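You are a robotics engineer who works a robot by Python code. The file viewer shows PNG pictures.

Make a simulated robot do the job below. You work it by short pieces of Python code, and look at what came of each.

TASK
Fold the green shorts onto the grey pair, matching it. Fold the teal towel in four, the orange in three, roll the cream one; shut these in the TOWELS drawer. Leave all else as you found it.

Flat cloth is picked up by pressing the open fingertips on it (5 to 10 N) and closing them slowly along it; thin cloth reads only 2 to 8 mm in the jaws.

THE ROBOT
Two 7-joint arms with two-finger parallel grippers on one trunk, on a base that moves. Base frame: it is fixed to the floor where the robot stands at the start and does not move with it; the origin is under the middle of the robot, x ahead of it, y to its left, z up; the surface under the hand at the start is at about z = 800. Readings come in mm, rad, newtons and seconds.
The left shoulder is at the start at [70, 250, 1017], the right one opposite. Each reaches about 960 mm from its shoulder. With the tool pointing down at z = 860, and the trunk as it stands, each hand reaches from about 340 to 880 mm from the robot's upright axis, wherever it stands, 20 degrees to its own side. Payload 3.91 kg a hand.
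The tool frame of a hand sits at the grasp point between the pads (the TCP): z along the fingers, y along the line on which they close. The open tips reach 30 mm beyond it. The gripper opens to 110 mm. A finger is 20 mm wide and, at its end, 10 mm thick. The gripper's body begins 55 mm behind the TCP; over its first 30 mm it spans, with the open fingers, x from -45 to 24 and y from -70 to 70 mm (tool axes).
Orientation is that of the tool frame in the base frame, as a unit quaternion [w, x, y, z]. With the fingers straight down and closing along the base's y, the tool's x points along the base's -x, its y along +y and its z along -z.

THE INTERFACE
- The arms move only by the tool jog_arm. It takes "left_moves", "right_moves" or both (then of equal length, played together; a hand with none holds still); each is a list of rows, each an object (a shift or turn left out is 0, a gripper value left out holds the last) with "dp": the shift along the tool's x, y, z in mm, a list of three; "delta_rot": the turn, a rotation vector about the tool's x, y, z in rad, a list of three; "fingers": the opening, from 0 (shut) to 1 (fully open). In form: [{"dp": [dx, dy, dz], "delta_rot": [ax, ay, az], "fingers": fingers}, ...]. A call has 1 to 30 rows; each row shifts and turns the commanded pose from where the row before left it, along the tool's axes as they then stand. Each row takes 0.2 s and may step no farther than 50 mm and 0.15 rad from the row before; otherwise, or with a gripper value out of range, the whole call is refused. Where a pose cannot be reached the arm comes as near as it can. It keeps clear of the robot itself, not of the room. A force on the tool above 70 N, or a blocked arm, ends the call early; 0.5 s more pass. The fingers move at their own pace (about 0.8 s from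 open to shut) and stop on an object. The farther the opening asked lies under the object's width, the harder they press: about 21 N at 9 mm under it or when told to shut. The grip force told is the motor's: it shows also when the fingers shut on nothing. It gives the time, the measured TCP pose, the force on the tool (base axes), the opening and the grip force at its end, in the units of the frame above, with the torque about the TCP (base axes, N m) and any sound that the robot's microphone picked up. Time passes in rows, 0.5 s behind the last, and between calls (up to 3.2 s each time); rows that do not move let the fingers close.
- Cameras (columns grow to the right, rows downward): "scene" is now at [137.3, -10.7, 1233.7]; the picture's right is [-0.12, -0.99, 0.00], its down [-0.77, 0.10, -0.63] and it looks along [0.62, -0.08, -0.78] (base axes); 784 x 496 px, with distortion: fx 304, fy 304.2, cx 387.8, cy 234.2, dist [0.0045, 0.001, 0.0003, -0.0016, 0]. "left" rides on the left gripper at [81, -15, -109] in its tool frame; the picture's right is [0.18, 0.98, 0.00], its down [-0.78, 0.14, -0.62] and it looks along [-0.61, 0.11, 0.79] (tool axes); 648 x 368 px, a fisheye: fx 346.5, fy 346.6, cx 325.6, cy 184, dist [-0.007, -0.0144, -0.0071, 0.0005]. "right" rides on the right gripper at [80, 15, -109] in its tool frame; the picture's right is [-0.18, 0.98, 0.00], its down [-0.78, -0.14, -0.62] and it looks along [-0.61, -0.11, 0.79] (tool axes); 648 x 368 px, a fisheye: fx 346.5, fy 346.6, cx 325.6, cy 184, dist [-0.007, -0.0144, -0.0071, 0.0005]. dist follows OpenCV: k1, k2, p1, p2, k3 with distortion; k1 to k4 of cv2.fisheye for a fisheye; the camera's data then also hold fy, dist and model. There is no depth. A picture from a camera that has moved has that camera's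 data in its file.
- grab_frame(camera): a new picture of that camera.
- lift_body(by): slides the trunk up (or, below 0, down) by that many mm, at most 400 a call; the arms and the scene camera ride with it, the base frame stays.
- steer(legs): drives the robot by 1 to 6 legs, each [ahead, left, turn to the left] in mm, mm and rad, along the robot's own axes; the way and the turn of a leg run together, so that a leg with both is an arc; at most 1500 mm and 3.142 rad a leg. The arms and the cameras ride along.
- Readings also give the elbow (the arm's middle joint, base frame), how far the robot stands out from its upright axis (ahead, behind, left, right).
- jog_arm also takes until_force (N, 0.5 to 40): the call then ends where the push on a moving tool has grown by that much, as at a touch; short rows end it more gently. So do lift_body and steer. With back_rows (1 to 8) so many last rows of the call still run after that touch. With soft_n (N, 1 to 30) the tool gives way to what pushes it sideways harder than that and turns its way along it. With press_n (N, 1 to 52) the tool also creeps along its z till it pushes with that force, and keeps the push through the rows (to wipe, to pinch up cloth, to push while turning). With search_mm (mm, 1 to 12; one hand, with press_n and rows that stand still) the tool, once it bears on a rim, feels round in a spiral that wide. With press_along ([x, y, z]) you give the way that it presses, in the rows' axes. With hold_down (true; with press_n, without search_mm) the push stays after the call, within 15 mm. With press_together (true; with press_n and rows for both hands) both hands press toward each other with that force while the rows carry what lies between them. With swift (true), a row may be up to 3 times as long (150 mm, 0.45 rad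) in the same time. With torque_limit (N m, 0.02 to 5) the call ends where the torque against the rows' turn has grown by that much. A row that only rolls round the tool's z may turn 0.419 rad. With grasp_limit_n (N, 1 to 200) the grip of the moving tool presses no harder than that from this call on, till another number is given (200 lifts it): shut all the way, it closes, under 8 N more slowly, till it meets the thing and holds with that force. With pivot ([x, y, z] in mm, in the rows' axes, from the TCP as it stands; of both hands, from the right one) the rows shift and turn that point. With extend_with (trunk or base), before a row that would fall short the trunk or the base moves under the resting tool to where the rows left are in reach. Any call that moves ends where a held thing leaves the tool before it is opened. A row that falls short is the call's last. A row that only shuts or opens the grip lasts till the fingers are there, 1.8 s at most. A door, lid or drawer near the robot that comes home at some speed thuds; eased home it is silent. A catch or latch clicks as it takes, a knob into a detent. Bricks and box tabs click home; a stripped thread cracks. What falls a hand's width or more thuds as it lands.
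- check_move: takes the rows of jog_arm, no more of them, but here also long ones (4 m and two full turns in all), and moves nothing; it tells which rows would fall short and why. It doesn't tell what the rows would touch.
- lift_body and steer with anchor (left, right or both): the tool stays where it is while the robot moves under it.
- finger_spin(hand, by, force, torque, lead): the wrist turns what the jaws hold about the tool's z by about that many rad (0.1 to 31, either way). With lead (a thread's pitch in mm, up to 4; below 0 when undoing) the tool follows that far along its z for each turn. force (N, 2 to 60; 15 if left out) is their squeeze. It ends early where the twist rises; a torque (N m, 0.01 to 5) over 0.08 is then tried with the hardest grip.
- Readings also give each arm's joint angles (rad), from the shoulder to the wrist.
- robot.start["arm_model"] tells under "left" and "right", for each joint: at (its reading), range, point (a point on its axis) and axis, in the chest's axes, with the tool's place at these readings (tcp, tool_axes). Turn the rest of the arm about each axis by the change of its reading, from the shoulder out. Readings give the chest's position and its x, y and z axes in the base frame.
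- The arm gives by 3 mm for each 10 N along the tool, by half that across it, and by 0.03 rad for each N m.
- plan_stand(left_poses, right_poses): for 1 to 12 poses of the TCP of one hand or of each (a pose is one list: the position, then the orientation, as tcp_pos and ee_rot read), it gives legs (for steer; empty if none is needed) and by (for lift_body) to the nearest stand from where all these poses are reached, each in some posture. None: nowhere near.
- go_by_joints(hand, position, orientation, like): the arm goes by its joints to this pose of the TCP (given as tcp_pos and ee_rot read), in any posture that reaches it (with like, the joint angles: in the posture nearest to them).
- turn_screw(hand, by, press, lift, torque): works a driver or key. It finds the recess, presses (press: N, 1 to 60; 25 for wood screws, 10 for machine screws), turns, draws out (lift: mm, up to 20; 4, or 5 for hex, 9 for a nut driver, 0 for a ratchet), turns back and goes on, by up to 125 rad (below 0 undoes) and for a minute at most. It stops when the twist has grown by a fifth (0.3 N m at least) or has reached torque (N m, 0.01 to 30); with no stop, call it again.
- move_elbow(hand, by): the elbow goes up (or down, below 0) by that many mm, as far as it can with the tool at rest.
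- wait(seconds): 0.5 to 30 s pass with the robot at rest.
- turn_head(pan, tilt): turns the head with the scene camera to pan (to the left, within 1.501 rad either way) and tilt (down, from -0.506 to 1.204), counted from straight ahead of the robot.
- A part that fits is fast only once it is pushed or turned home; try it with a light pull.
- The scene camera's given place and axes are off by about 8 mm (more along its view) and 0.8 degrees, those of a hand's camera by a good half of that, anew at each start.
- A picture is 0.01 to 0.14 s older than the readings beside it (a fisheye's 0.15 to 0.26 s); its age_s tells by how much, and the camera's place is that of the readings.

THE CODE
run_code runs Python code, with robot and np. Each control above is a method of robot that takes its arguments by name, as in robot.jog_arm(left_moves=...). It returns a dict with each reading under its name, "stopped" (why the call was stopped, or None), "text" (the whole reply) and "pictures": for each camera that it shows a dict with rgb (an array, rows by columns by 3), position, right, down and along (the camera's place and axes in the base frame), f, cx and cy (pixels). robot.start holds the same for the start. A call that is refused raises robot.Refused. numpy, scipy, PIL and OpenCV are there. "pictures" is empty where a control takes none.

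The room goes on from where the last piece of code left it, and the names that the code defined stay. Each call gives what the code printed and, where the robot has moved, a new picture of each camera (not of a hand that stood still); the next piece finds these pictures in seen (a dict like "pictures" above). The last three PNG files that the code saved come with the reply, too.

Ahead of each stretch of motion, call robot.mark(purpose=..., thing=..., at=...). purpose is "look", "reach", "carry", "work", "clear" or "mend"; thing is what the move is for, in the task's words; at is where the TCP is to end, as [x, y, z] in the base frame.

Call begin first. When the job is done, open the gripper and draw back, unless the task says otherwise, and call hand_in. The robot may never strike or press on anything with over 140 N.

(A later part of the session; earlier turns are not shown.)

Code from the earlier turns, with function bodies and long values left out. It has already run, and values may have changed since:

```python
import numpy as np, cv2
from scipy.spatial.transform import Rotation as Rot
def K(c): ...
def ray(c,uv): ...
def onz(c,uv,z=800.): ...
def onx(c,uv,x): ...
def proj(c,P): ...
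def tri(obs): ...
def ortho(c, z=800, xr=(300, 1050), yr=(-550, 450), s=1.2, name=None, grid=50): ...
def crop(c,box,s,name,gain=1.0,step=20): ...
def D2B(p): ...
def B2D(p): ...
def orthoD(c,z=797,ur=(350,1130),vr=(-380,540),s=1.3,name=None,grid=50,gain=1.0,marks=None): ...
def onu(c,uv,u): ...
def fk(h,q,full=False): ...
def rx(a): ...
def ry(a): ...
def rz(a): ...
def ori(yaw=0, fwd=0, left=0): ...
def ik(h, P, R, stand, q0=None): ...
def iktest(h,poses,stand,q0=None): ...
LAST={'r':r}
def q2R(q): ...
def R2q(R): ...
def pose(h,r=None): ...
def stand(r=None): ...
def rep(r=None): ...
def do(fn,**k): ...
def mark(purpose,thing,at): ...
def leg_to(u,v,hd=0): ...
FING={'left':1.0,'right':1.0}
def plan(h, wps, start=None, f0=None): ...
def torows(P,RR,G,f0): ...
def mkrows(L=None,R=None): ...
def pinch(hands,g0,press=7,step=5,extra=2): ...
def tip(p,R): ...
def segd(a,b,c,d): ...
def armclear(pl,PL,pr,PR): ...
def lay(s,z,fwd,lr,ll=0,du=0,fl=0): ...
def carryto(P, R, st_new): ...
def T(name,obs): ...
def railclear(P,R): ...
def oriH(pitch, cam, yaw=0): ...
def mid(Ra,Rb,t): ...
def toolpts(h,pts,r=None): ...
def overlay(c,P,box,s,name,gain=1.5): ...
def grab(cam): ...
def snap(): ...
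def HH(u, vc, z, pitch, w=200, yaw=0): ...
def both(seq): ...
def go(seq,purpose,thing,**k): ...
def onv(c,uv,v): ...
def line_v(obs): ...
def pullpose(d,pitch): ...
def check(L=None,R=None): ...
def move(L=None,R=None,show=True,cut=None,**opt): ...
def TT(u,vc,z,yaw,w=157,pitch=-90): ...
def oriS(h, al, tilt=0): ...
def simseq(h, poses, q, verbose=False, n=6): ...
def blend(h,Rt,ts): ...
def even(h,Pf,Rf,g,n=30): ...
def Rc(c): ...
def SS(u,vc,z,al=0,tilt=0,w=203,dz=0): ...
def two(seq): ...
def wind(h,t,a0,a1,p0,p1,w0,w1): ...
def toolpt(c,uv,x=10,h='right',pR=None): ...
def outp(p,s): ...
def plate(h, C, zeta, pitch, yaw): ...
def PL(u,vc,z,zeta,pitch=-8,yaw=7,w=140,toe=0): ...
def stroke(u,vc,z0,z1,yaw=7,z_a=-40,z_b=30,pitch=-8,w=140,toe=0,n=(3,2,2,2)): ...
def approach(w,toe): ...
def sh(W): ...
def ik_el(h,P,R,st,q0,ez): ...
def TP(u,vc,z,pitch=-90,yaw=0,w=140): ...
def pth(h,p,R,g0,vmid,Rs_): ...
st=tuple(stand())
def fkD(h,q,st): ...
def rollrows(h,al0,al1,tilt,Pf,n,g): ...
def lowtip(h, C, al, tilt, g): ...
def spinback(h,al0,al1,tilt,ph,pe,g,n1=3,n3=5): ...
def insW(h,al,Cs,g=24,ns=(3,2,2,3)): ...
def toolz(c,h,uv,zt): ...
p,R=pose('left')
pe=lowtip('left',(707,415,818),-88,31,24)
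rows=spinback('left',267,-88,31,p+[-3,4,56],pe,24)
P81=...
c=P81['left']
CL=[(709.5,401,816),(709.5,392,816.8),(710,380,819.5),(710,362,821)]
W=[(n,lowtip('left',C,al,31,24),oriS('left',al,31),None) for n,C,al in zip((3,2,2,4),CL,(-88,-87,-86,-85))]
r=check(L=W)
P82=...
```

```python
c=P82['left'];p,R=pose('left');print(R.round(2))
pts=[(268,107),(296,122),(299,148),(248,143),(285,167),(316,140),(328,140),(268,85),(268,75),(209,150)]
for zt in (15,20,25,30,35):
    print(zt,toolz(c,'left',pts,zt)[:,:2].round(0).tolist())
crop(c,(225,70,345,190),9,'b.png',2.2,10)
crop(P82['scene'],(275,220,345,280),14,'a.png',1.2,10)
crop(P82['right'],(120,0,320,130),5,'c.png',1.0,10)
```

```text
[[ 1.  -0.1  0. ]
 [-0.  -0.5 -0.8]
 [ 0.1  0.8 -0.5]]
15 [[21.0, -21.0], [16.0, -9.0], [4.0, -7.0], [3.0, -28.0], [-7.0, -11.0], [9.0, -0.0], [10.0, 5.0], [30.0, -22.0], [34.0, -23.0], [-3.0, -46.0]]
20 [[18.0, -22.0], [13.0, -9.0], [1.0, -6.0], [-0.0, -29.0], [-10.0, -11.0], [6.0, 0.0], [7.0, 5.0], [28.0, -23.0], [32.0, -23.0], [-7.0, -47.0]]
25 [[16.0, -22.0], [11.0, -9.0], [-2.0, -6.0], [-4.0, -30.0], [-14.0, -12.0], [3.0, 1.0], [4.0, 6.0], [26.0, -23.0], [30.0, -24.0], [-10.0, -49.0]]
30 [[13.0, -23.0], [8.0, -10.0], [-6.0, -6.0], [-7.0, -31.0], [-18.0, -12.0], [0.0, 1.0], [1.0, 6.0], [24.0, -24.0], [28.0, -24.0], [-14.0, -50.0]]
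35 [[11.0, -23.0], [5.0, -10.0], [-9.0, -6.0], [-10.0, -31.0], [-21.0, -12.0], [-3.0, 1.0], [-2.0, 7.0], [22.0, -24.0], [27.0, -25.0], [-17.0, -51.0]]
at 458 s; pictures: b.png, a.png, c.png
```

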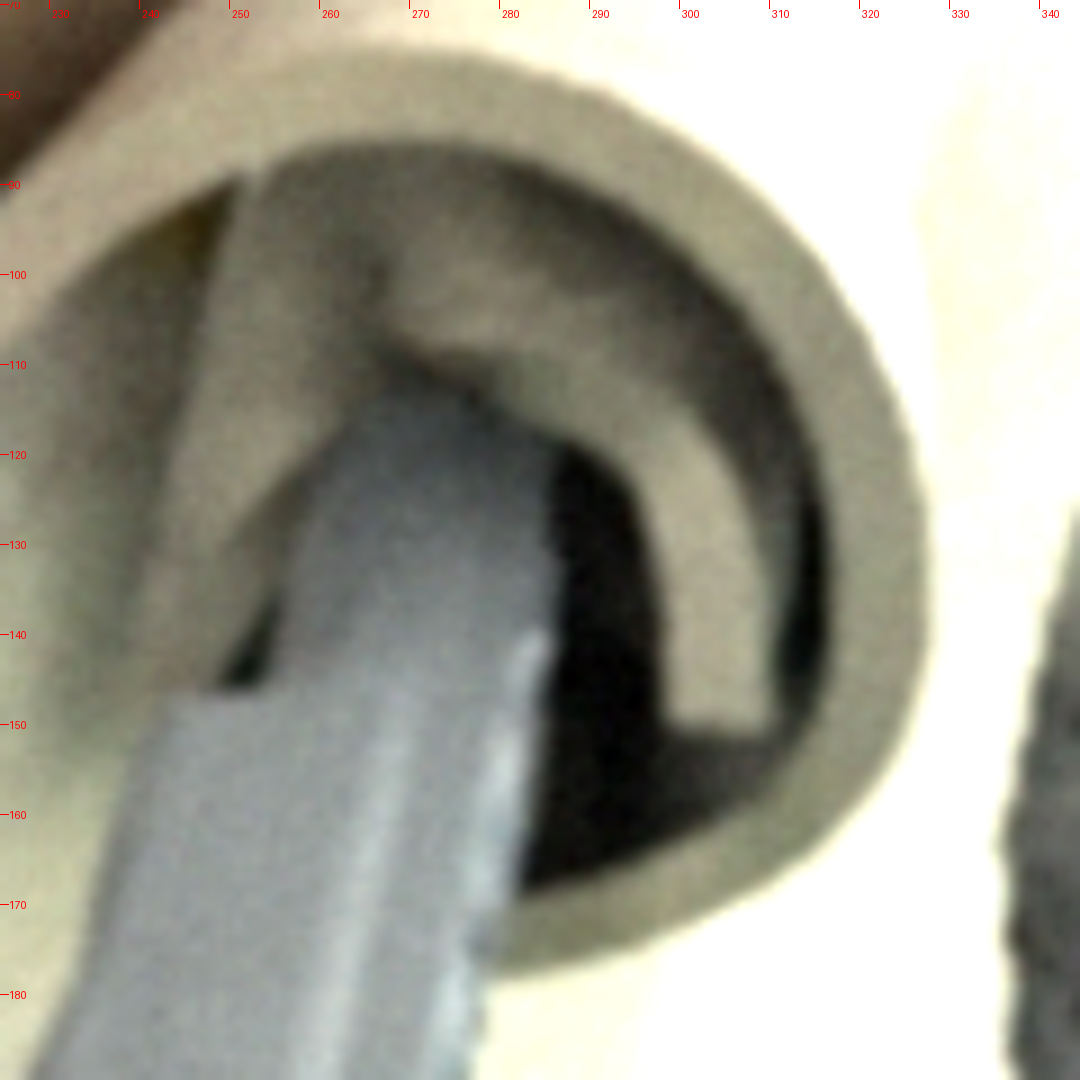

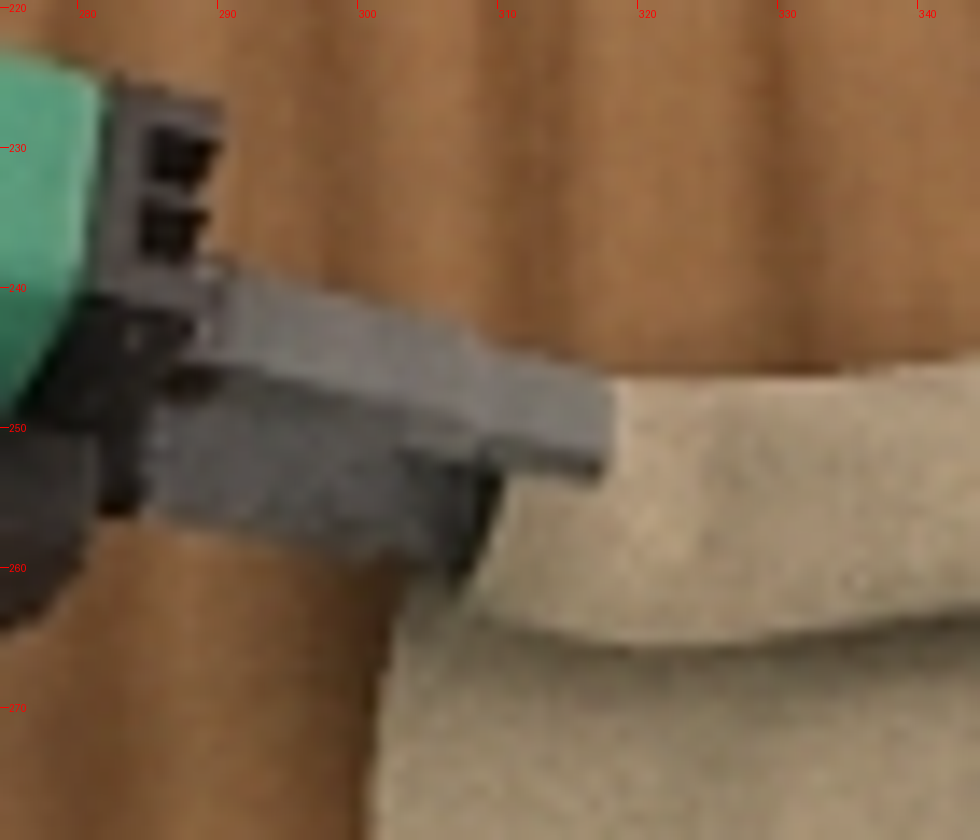

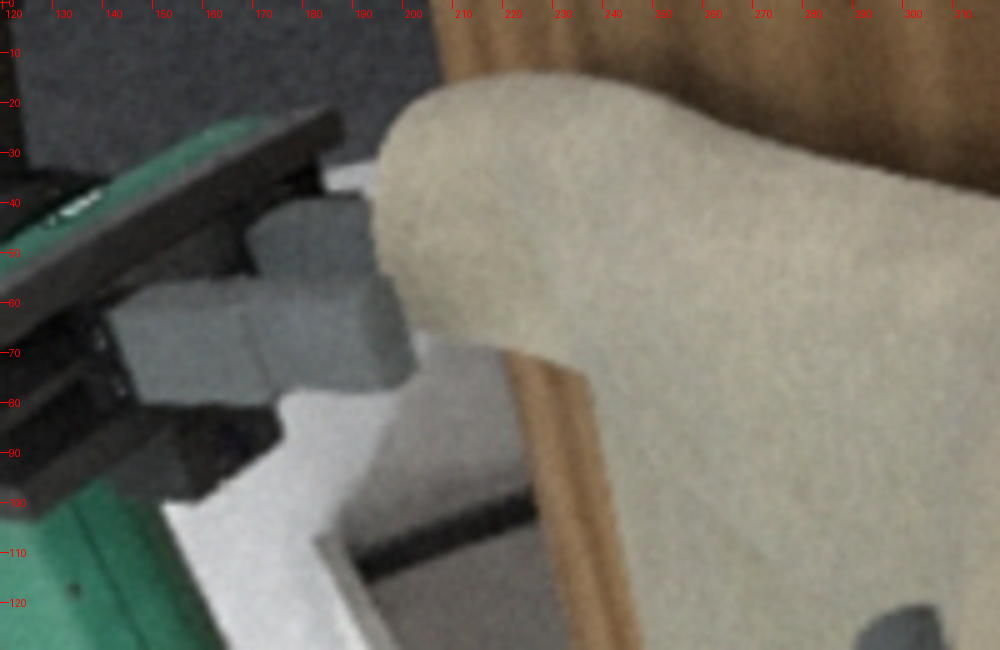

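```python
p,R=pose('left');R=oriS('left',-85,31);up=R[:,1]*np.sign(R[2,1])
W=[(2,p+1.5*up+[-2,0,0],R,17),(4,p+9*R[:,2]+0*up+[-1,0,0],R,17)]
r=check(L=W)
if 'every row' in r['text']:
    mark('reach','cream towel: core of the roll, left end',W[-1][1])
    kw,fe,n=mkrows(L=W);rows=kw['left_moves']+[{'fingers':0.0}]
    r=do('jog_arm',left_moves=rows);FING['left']=0.0;rep(r)
    P83=snap()
    crop(P83['left'],(190,20,430,240),4.5,'b.png',1.5,10)
    orthoD(P83['scene'],z=815,ur=(430,830),vr=(50,450),s=2.5,name='a.png');
```

```text
check(6 rows): every row is in reach
t 460.2 stopped: None stand [  54.8  246.8    0.  1246.8]
  left [707.5 370.3 846.4] z 0.00 -0.86 -0.51 y -0.09 -0.51 0.86 F [-0.2  0.9 -0.6] gap 4.8 gf 20.8 q 0.55 -0.19 0.40 1.24 0.68 -1.89 2.99 elb [350. 429. 921.]
  right [711.1 133.  844.3] z 0.00 0.86 -0.51 y 0.09 -0.51 -0.85 F [0.6 0.5 0.5] gap 4.8 gf 21.4 q 0.56 -0.22 0.43 1.22 0.63 -1.89 2.97 elb [352.  76. 926.]
  >> left joints allow a turn about the tool's z of: [6.109, 0.0]
at 460 s; pictures: scene, left, b.png, a.png
```

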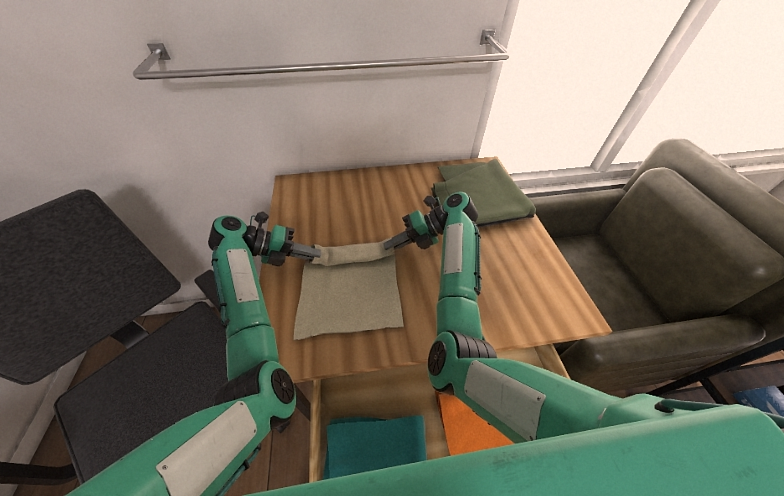

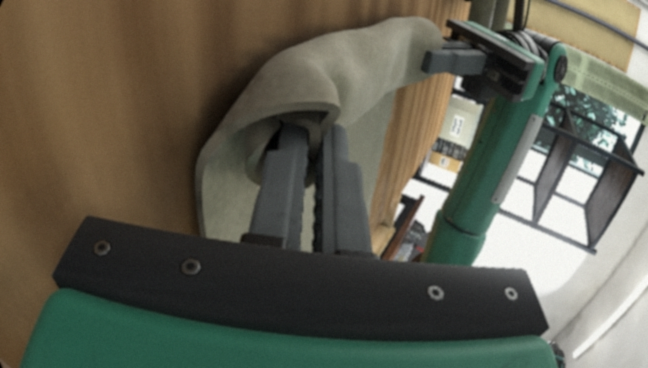

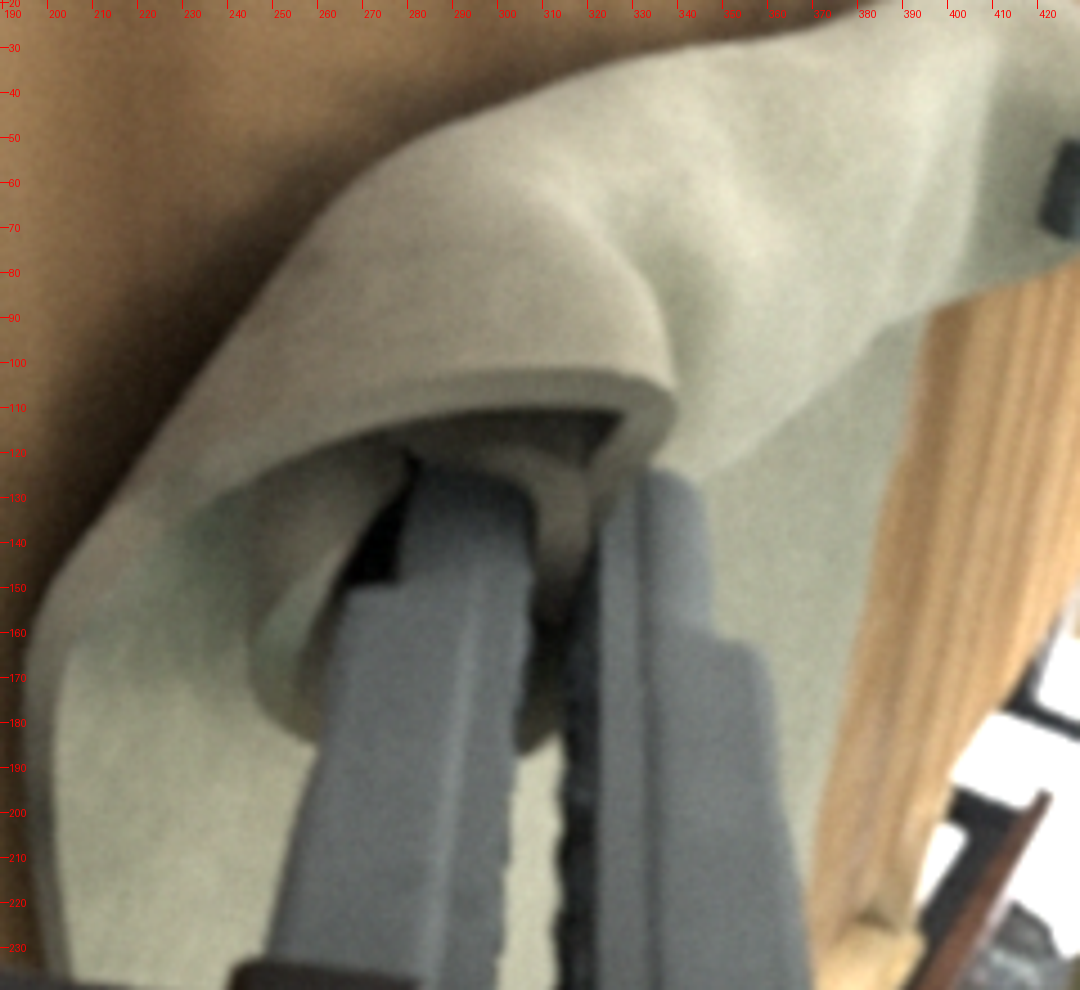

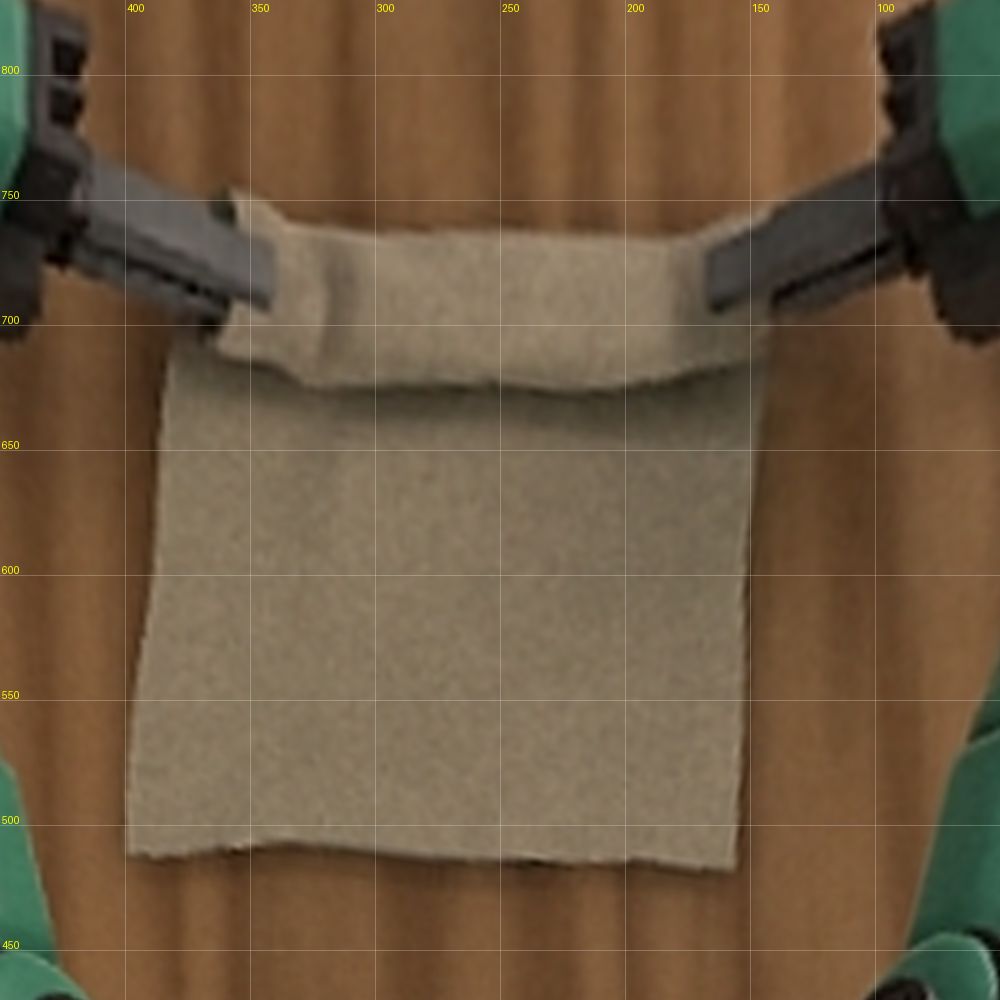

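```python
from scipy.interpolate import PchipInterpolator as PI
def sidepath(keys,al,start=True):
    # keys: rows of (row,u,vc,z,tilt,tipdist) for the fingertip line; al: array per row
    keys=np.array(keys,float);n=len(al)-1;t=np.arange(n+1.)
    Y=PI(np.r_[-1,keys[:,0],n+1],np.r_[keys[:1,1:],keys[:,1:],keys[-1:,1:]])(t)
    out={}
    for h,s in (('left',1),('right',-1)):
        RR=np.array([oriS(h,a,y[3]) for a,y in zip(al,Y)])
        P=np.array([np.array([y[0],y[1]+s*y[4]/2,y[2]])-30*Rk[:,2] for y,Rk in zip(Y,RR)])
        if start:
            p,R=pose(h);w=np.clip(1-t/6,0,1)
            P=P+(p-P[0])*w[:,None];dv=Rot.from_matrix(R@RR[0].T).as_rotvec()
            RR=np.array([Rot.from_rotvec(dv*x).as_matrix()@Rk for x,Rk in zip(w,RR)])
        out[h]=(P,RR,np.full(n+1,FING[h]*110))
    return out['left'],out['right']
dal=np.r_[2,4,5.5,6.5,7,7.3,7.5,7.7,7.9,8.1,[8.3]*18,6.5,3.5];al=-85+np.r_[0,np.cumsum(dal)];print(al[-1])
keys=[(0,709.5,251.7,830,31,186),(5,700,252,868,20,204),(12,665,252,945,0,208),(20,625,252,965,0,208),(30,600,252,965,0,208)]
Lp,Rp=sidepath(keys,al)
r=check(L=Lp,R=Rp)
st=(54.8,246.8,0,1247)
for h,tr in (('left',Lp),('right',Rp)):
    q=np.array(LAST['r'][h+'_joint angles'])
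    iktest(h,[(tr[0][k],tr[1][k]) for k in (3,6,9,12,16,20,25,30)],st,q)
```

```text
137.9000000000001
Traceback (most recent call last):
  File "code178", line 19, in <module>
    r=check(L=Lp,R=Rp)
  File "code57", line 7, in check
    for h,tr in trs.items(): torows(*tr,FING[h])
                             ~~~~~~^^^^^^^^^^^^^
  File "code8", line 52, in torows
    assert np.linalg.norm(dr)<0.1495,('turn',k,np.linalg.norm(dr))
           ^^^^^^^^^^^^^^^^^^^^^^^^^
AssertionError: ('turn', 7, np.float64(0.14988871587546995))
at 460 s; pictures: none, as the robot has not moved
```

```python
dal=np.r_[2,4,5.5,6.5,7,7.2,7.3,7.4,7.6,7.9,8.1,[8.3]*17,6.5,3.5];al=-85+np.r_[0,np.cumsum(dal)];print(al[-1])
keys=[(0,709.5,251.7,830,31,186),(5,700,252,868,21,204),(13,662,252,948,0,208),(20,625,252,965,0,208),(30,600,252,965,0,208)]
Lp,Rp=sidepath(keys,al)
r=check(L=Lp,R=Rp)
st=(54.8,246.8,0,1247)
for h,tr in (('left',Lp),('right',Rp)):
    q=np.array(LAST['r'][h+'_joint angles'])
    iktest(h,[(tr[0][k],tr[1][k]) for k in (3,6,9,12,16,20,25,30)],st,q)
```

```text
136.6000000000001
check(30 rows): every row is in reach
left [704.2 377.3 862.2] err 0 0.00 q 0.56 -0.18 0.42 1.22 0.77 -1.91 2.81 elbow [351. 438. 922.]
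left [696.9 382.9 887. ] err 0 0.00 q 0.54 -0.16 0.43 1.25 0.92 -1.94 2.51 elbow [348. 443. 919.]
left [683.4 385.2 917. ] err 0 0.00 q 0.52 -0.18 0.47 1.29 1.09 -1.98 2.18 elbow [340. 438. 915.]
left [667.2 386.  942.9] err 0 0.00 q 0.48 -0.18 0.47 1.36 1.26 -1.98 1.84 elbow [326. 436. 907.]
left [645.1 386.  958.5] err 0 0.00 q 0.43 -0.18 0.43 1.47 1.32 -1.97 1.34 elbow [308. 435. 897.]
left [625. 386. 965.] err 0 0.00 q 0.38 -0.18 0.41 1.55 1.37 -1.97 0.80 elbow [290. 437. 888.]
left [608.2 386.  965. ] err 0 0.00 q 0.33 -0.16 0.37 1.61 1.41 -1.95 0.10 elbow [273. 443. 879.]
left [600. 386. 965.] err 0 0.00 q 0.30 -0.15 0.35 1.63 1.44 -1.93 -0.49 elbow [264. 449. 875.]
right [706.  126.5 861.1] err 0 0.00 q 0.57 -0.20 0.44 1.21 0.73 -1.91 2.79 elbow [354.  69. 926.]
right [696.9 121.1 887. ] err 0 0.00 q 0.55 -0.19 0.46 1.25 0.89 -1.95 2.49 elbow [349.  65. 922.]
right [683.4 118.8 917. ] err 0 0.00 q 0.52 -0.19 0.47 1.29 1.08 -1.98 2.18 elbow [340.  66. 916.]
right [667.2 118.  942.9] err 0 0.00 q 0.48 -0.19 0.47 1.36 1.25 -1.98 1.84 elbow [326.  68. 908.]
right [645.1 118.  958.5] err 0 0.00 q 0.43 -0.19 0.44 1.47 1.31 -1.97 1.33 elbow [308.  69. 898.]
right [625. 118. 965.] err 0 0.00 q 0.38 -0.19 0.40 1.55 1.36 -1.96 0.80 elbow [290.  66. 888.]
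right [608.2 118.  965. ] err 0 0.00 q 0.33 -0.17 0.37 1.61 1.40 -1.94 0.10 elbow [272.  60. 880.]
right [600. 118. 965.] err 0 0.00 q 0.30 -0.15 0.35 1.63 1.43 -1.93 -0.50 elbow [263.  54. 875.]
at 460 s; pictures: scene
```

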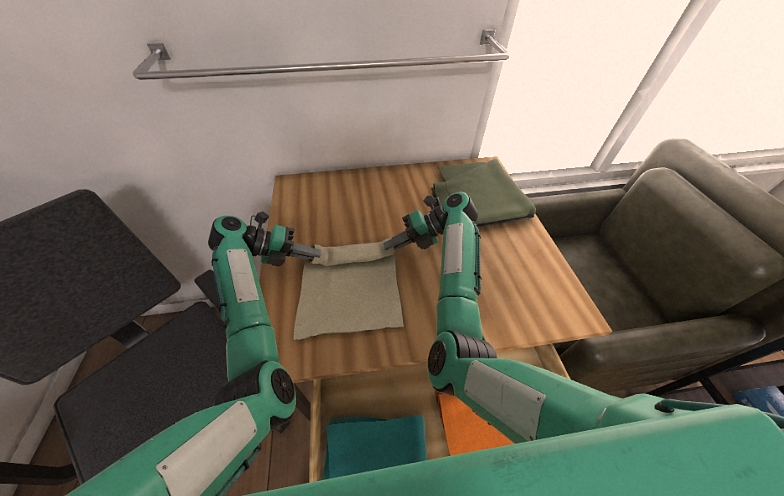

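```python
mark('work','cream towel: roll it up',(600,252,965))
move(L=Lp,R=Rp)
P84=snap()
crop(P84['left'],(150,0,500,280),3.2,'b.png',1.3,20)
crop(P84['right'],(150,0,500,280),3.2,'c.png',1.0,20)
crop(P84['scene'],(230,170,480,350),4.5,'a.png',1.1,20)
```

```text
t 466.7 stopped: None stand [  54.8  246.8    0.  1246.9]
  left [600.2 386.6 965.1] z -0.00 -1.00 -0.00 y 0.73 -0.00 -0.68 F [-0.4  0.6 -0.9] gap 4.2 gf 20.4 q 0.25 0.07 0.14 1.65 1.65 -1.71 -0.48 elb [245. 526. 866.]
  right [599.9 118.3 965.3] z -0.00 1.00 0.00 y -0.73 -0.00 0.69 F [1.2 0.6 0.2] gap 4.5 gf 21.1 q 0.25 0.04 0.14 1.65 1.62 -1.71 -0.48 elb [245. -20. 865.]
  >> left joints allow a turn about the tool's z of: [2.443, -3.491]
  >> right joints allow a turn about the tool's z of: [3.491, -2.443]
at 467 s; pictures: scene, right, left, b.png, c.png, a.png
```

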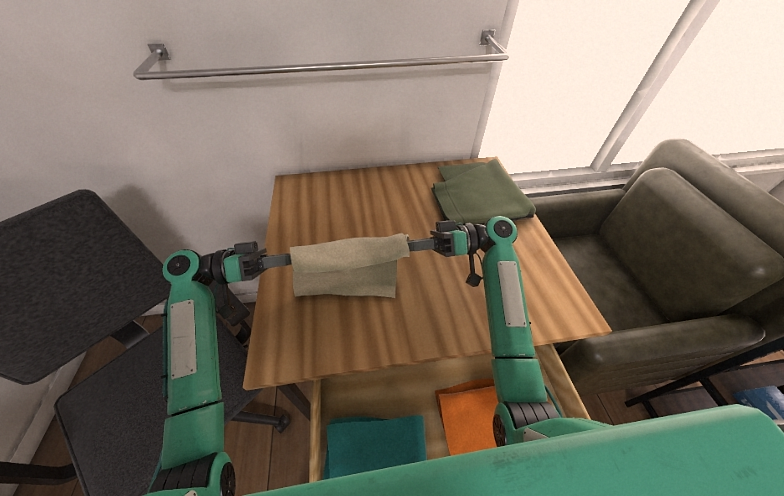

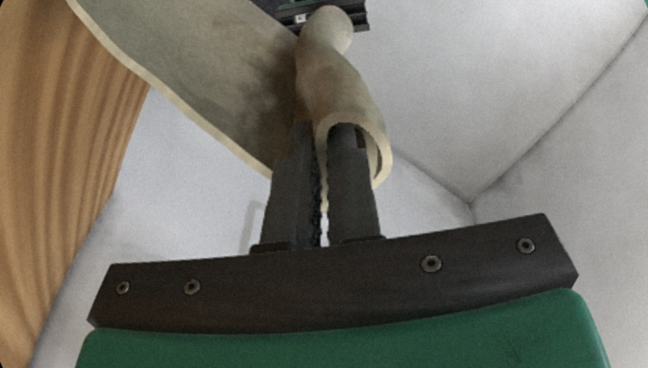

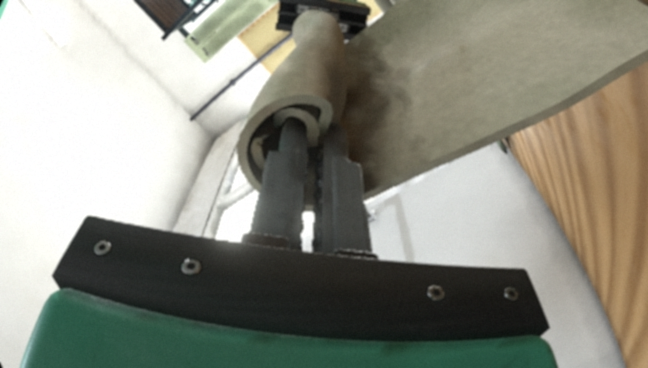

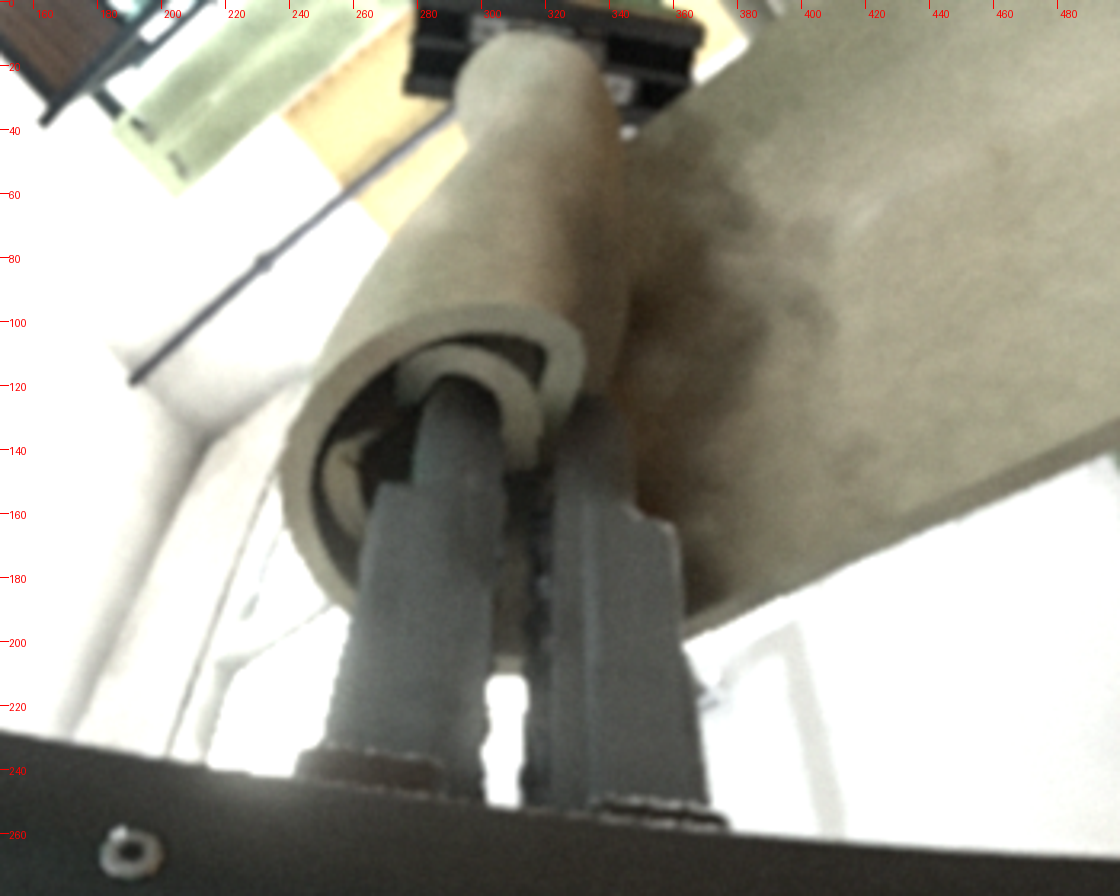

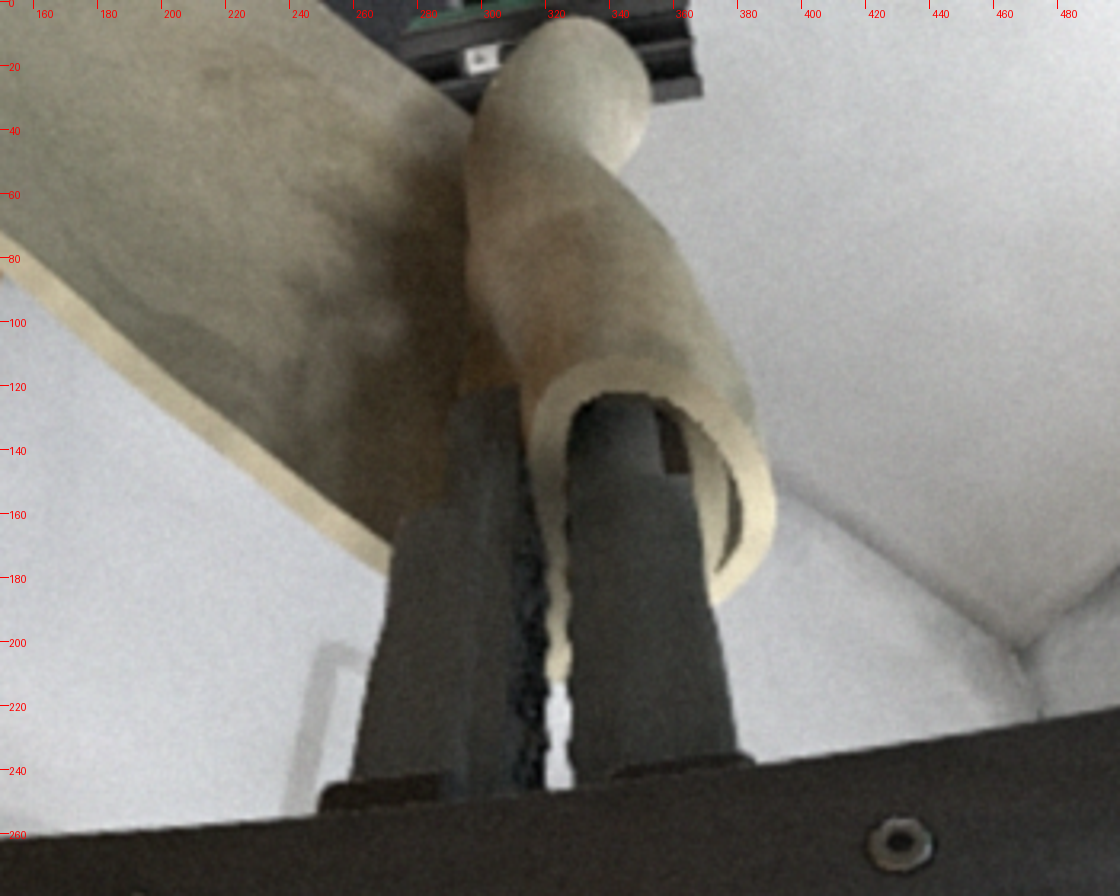

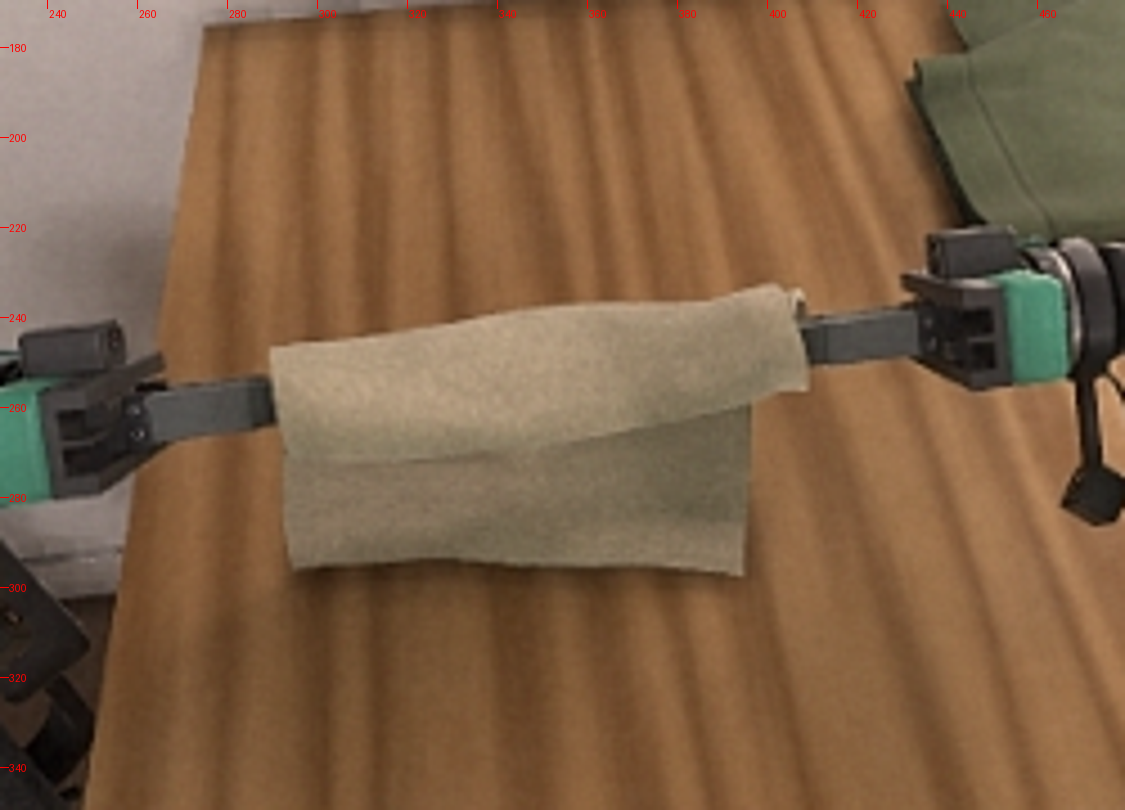

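```python
c=P84['scene']
for u in (615,625):print(onu(c,[(295,296),(345,294),(394,297)],u).round())
def lay(ALe,n=22):
    w=np.r_[0.4,0.75,[1]*(n-8),.9,.8,.65,.5,.3,.1];al=136.6+np.r_[0,np.cumsum(w)]/w.sum()*(ALe-136.6)
    keys=[(0,600,252.4,965,0,208),(5,600,252.4,958,0,208),(9,610,252.4,932,6,208),(14,642,252.4,874,20,206),(19,668,252.4,836,30,202),(n,674,252.4,828,31,200)]
    return sidepath(keys,al),al
for ALe in (272,276,280,284):
    (Lp,Rp),al=lay(ALe)
    try: print(ALe,end=' ');r=check(L=Lp,R=Rp)
    except AssertionError as e: print(e)
(Lp,Rp),al=lay(278)
# lowest points of camera and gripper body on the way
pts=np.array([[x,y,-55] for x in (-45,24) for y in (-70,70)]+[[x,y,z] for x in (65,105) for y in (-40,10) for z in (-90,-130)],float)
print([ (int(a),int((P+pts@Rk.T)[:4,2].min()),int((P+pts@Rk.T)[4:,2].min())) for a,P,Rk in zip(al,Lp[0],Lp[1])])
```

```text
[[615. 409. 784.]
 [615. 285. 762.]
 [615. 154. 712.]]
[[625. 413. 768.]
 [625. 286. 745.]
 [625. 152. 694.]]
272 check(22 rows): every row is in reach
276 check(22 rows): every row is in reach
280 check(22 rows): left hand would fall short: row 21 (row 21: joint 7 at its end (1 is at the shoulder); short by 4.0 mm and 0.035 rad; another posture of the arm reaches the last pose; with extend_with the robot looks for a place from which the rows are in reach)
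284 ('turn', 11, np.float64(0.1500321156532185))
[(136, 899, 881), (139, 901, 878), (145, 904, 871), (153, 909, 863), (160, 914, 857), (168, 920, 853), (176, 926, 849), (183, 922, 844), (191, 908, 837), (199, 895, 832), (206, 881, 828), (214, 868, 826), (222, 855, 825), (229, 844, 826), (237, 835, 830), (245, 829, 836), (253, 824, 843), (259, 821, 851), (266, 819, 857), (271, 817, 862), (274, 811, 863), (277, 808, 863), (278, 806, 863)]
at 467 s; pictures: scene
```

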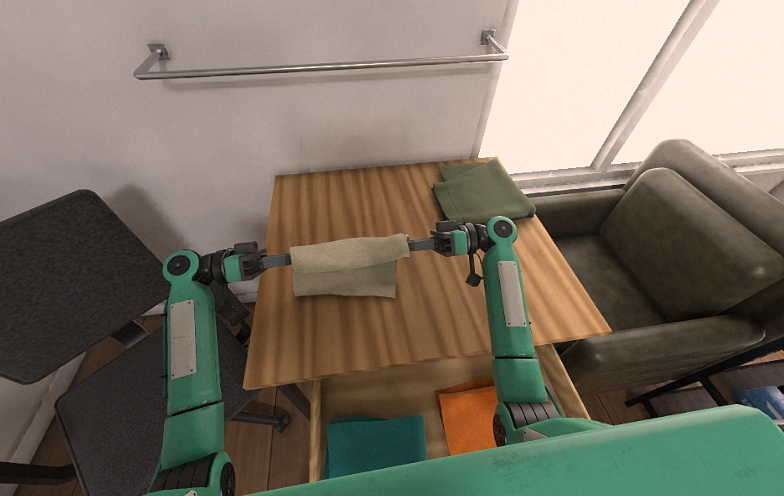

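```python
c=P84['scene']
print(B2D(onz(c,[(295,296),(345,294),(394,297)],801)).round())
for v in (385,395):print('L edge',onv(P84['left'],[(365,198),(450,160),(550,115),(600,85),(645,55)],v).round().tolist())
for v in (145,155):print('R edge',onv(P84['right'],[(270,175),(200,120),(150,82),(110,50),(70,3)],v).round().tolist())
crop(P84['left'],(0,0,648,368),2,'b.png',1.1,20)
crop(P84['right'],(0,0,648,368),2,'c.png',1.0,20)
```

```text
[[605. 404. 801.]
 [592. 282. 801.]
 [565. 163. 801.]]
L edge [[624.0, 385.0, 953.0], [628.0, 385.0, 914.0], [634.0, 385.0, 866.0], [635.0, 385.0, 836.0], [635.0, 385.0, 801.0]]
L edge [[617.0, 395.0, 949.0], [620.0, 395.0, 914.0], [626.0, 395.0, 870.0], [626.0, 395.0, 843.0], [626.0, 395.0, 811.0]]
R edge [[632.0, 145.0, 954.0], [624.0, 145.0, 911.0], [620.0, 145.0, 882.0], [616.0, 145.0, 857.0], [605.0, 145.0, 825.0]]
R edge [[639.0, 155.0, 957.0], [631.0, 155.0, 911.0], [626.0, 155.0, 879.0], [622.0, 155.0, 852.0], [610.0, 155.0, 818.0]]
at 467 s; pictures: b.png, c.png
```

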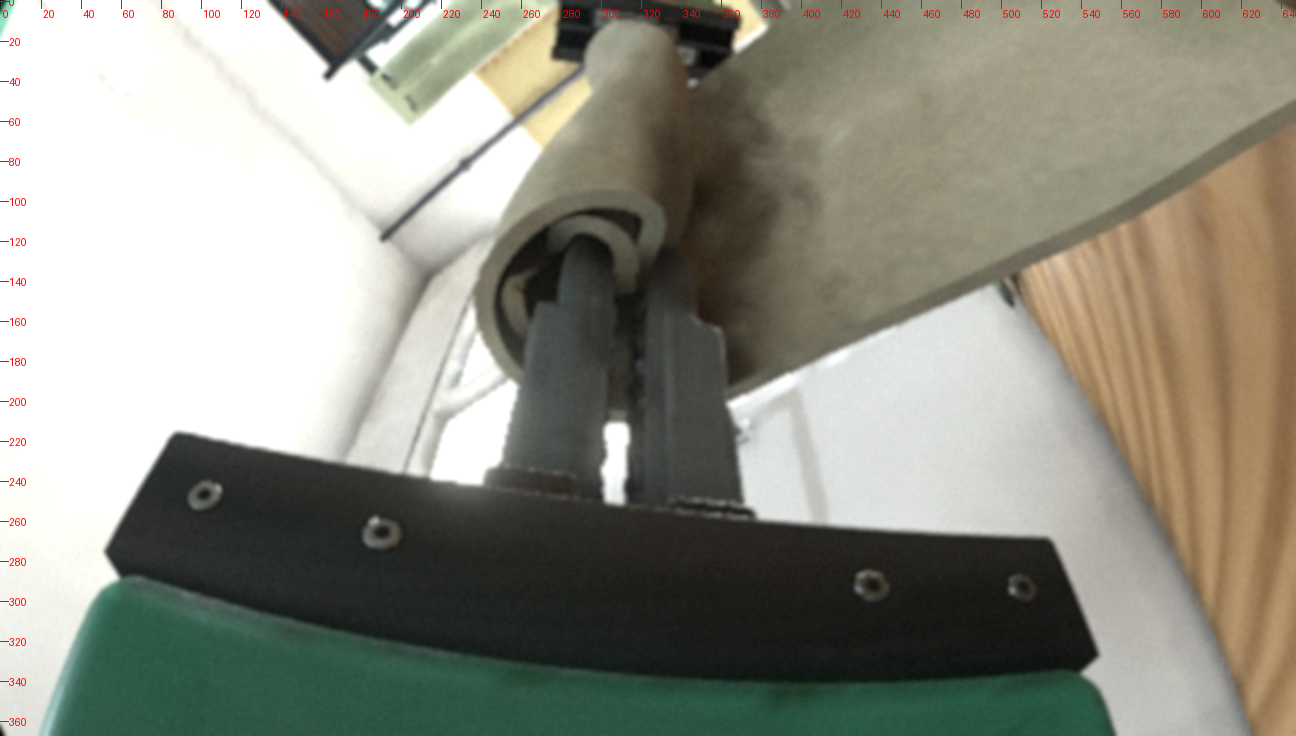

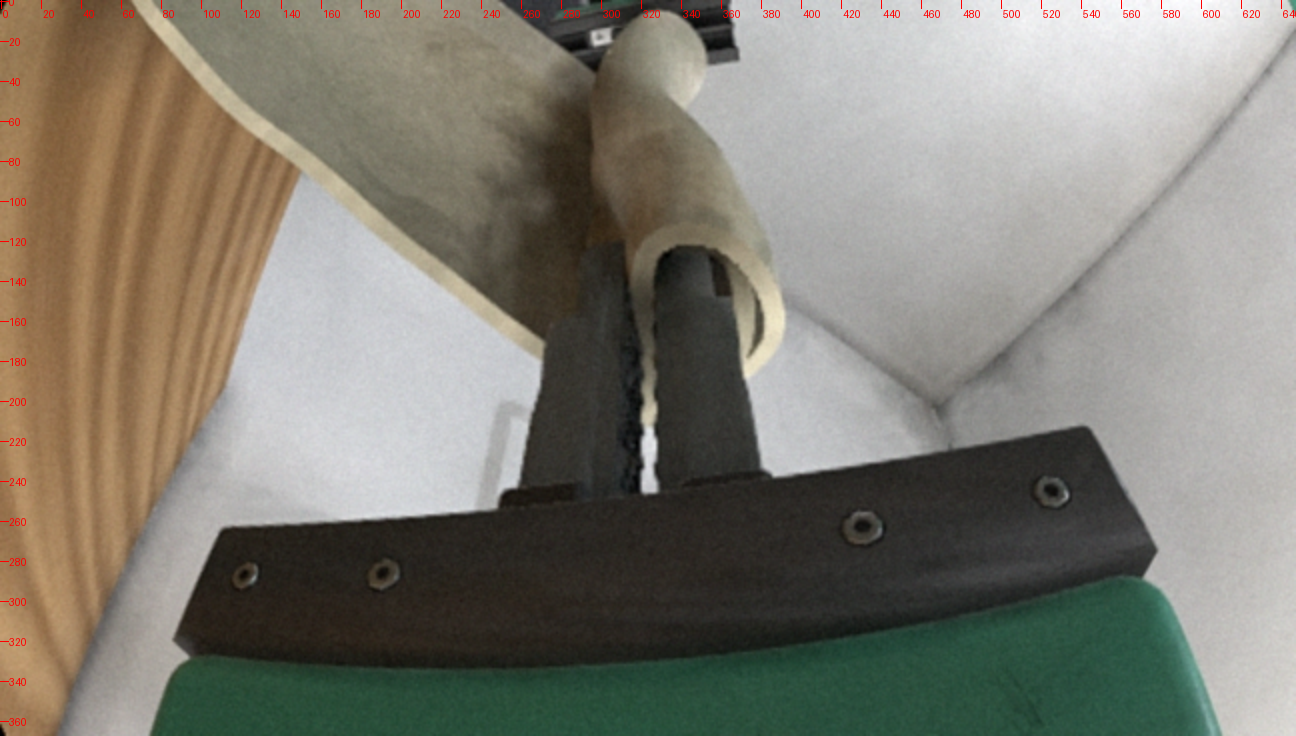

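```python
def lay(ALe,n=22):
    w=np.r_[0.4,0.75,[1]*(n-8),.9,.8,.65,.5,.3,.1];al=136.6+np.r_[0,np.cumsum(w)]/w.sum()*(ALe-136.6)
    keys=[(0,600,252.4,965,0,208),(5,602,278,956,0,208),(9,614,290,932,6,208),(14,644,290,874,20,206),(19,668,284,837,30,202),(n,673,282,828.5,31,200)]
    return sidepath(keys,al),al
(Lp,Rp),al=lay(276)
r=check(L=Lp,R=Rp)
if 'every row' in r['text']:
    mark('work','cream towel: roll it up',(673,282,844))
    move(L=Lp,R=Rp)
    P85=snap()
    crop(P85['left'],(170,0,450,260),4,'b.png',1.3,20)
    crop(P85['right'],(200,0,480,260),4,'c.png',1.0,20)
    orthoD(P85['scene'],z=815,ur=(480,830),vr=(80,480),s=2.8,name='a.png');
```

```text
check(22 rows): every row is in reach
t 471.9 stopped: None stand [  54.8  246.8    0.  1247.4]
  left [670.5 408.3 844.8] z 0.00 -0.86 -0.52 y -0.08 -0.51 0.85 F [-0.   0.8 -0.1] gap 4.2 gf 20.1 q 0.48 0.48 -0.48 1.37 1.61 -1.33 -3.00 elb [310. 674. 938.]
  right [672.3 156.3 843.8] z 0.00 0.86 -0.51 y 0.10 -0.51 -0.86 F [0.6 0.4 0.6] gap 4.5 gf 20.8 q 0.42 0.17 -0.21 1.37 1.25 -1.51 -3.00 elb [305. -65. 895.]
  >> left joints allow a turn about the tool's z of: [0.0, -5.934]
  >> right joints allow a turn about the tool's z of: [3.665, 0.0]
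at 472 s; pictures: scene, right, left, b.png, c.png, a.png
```

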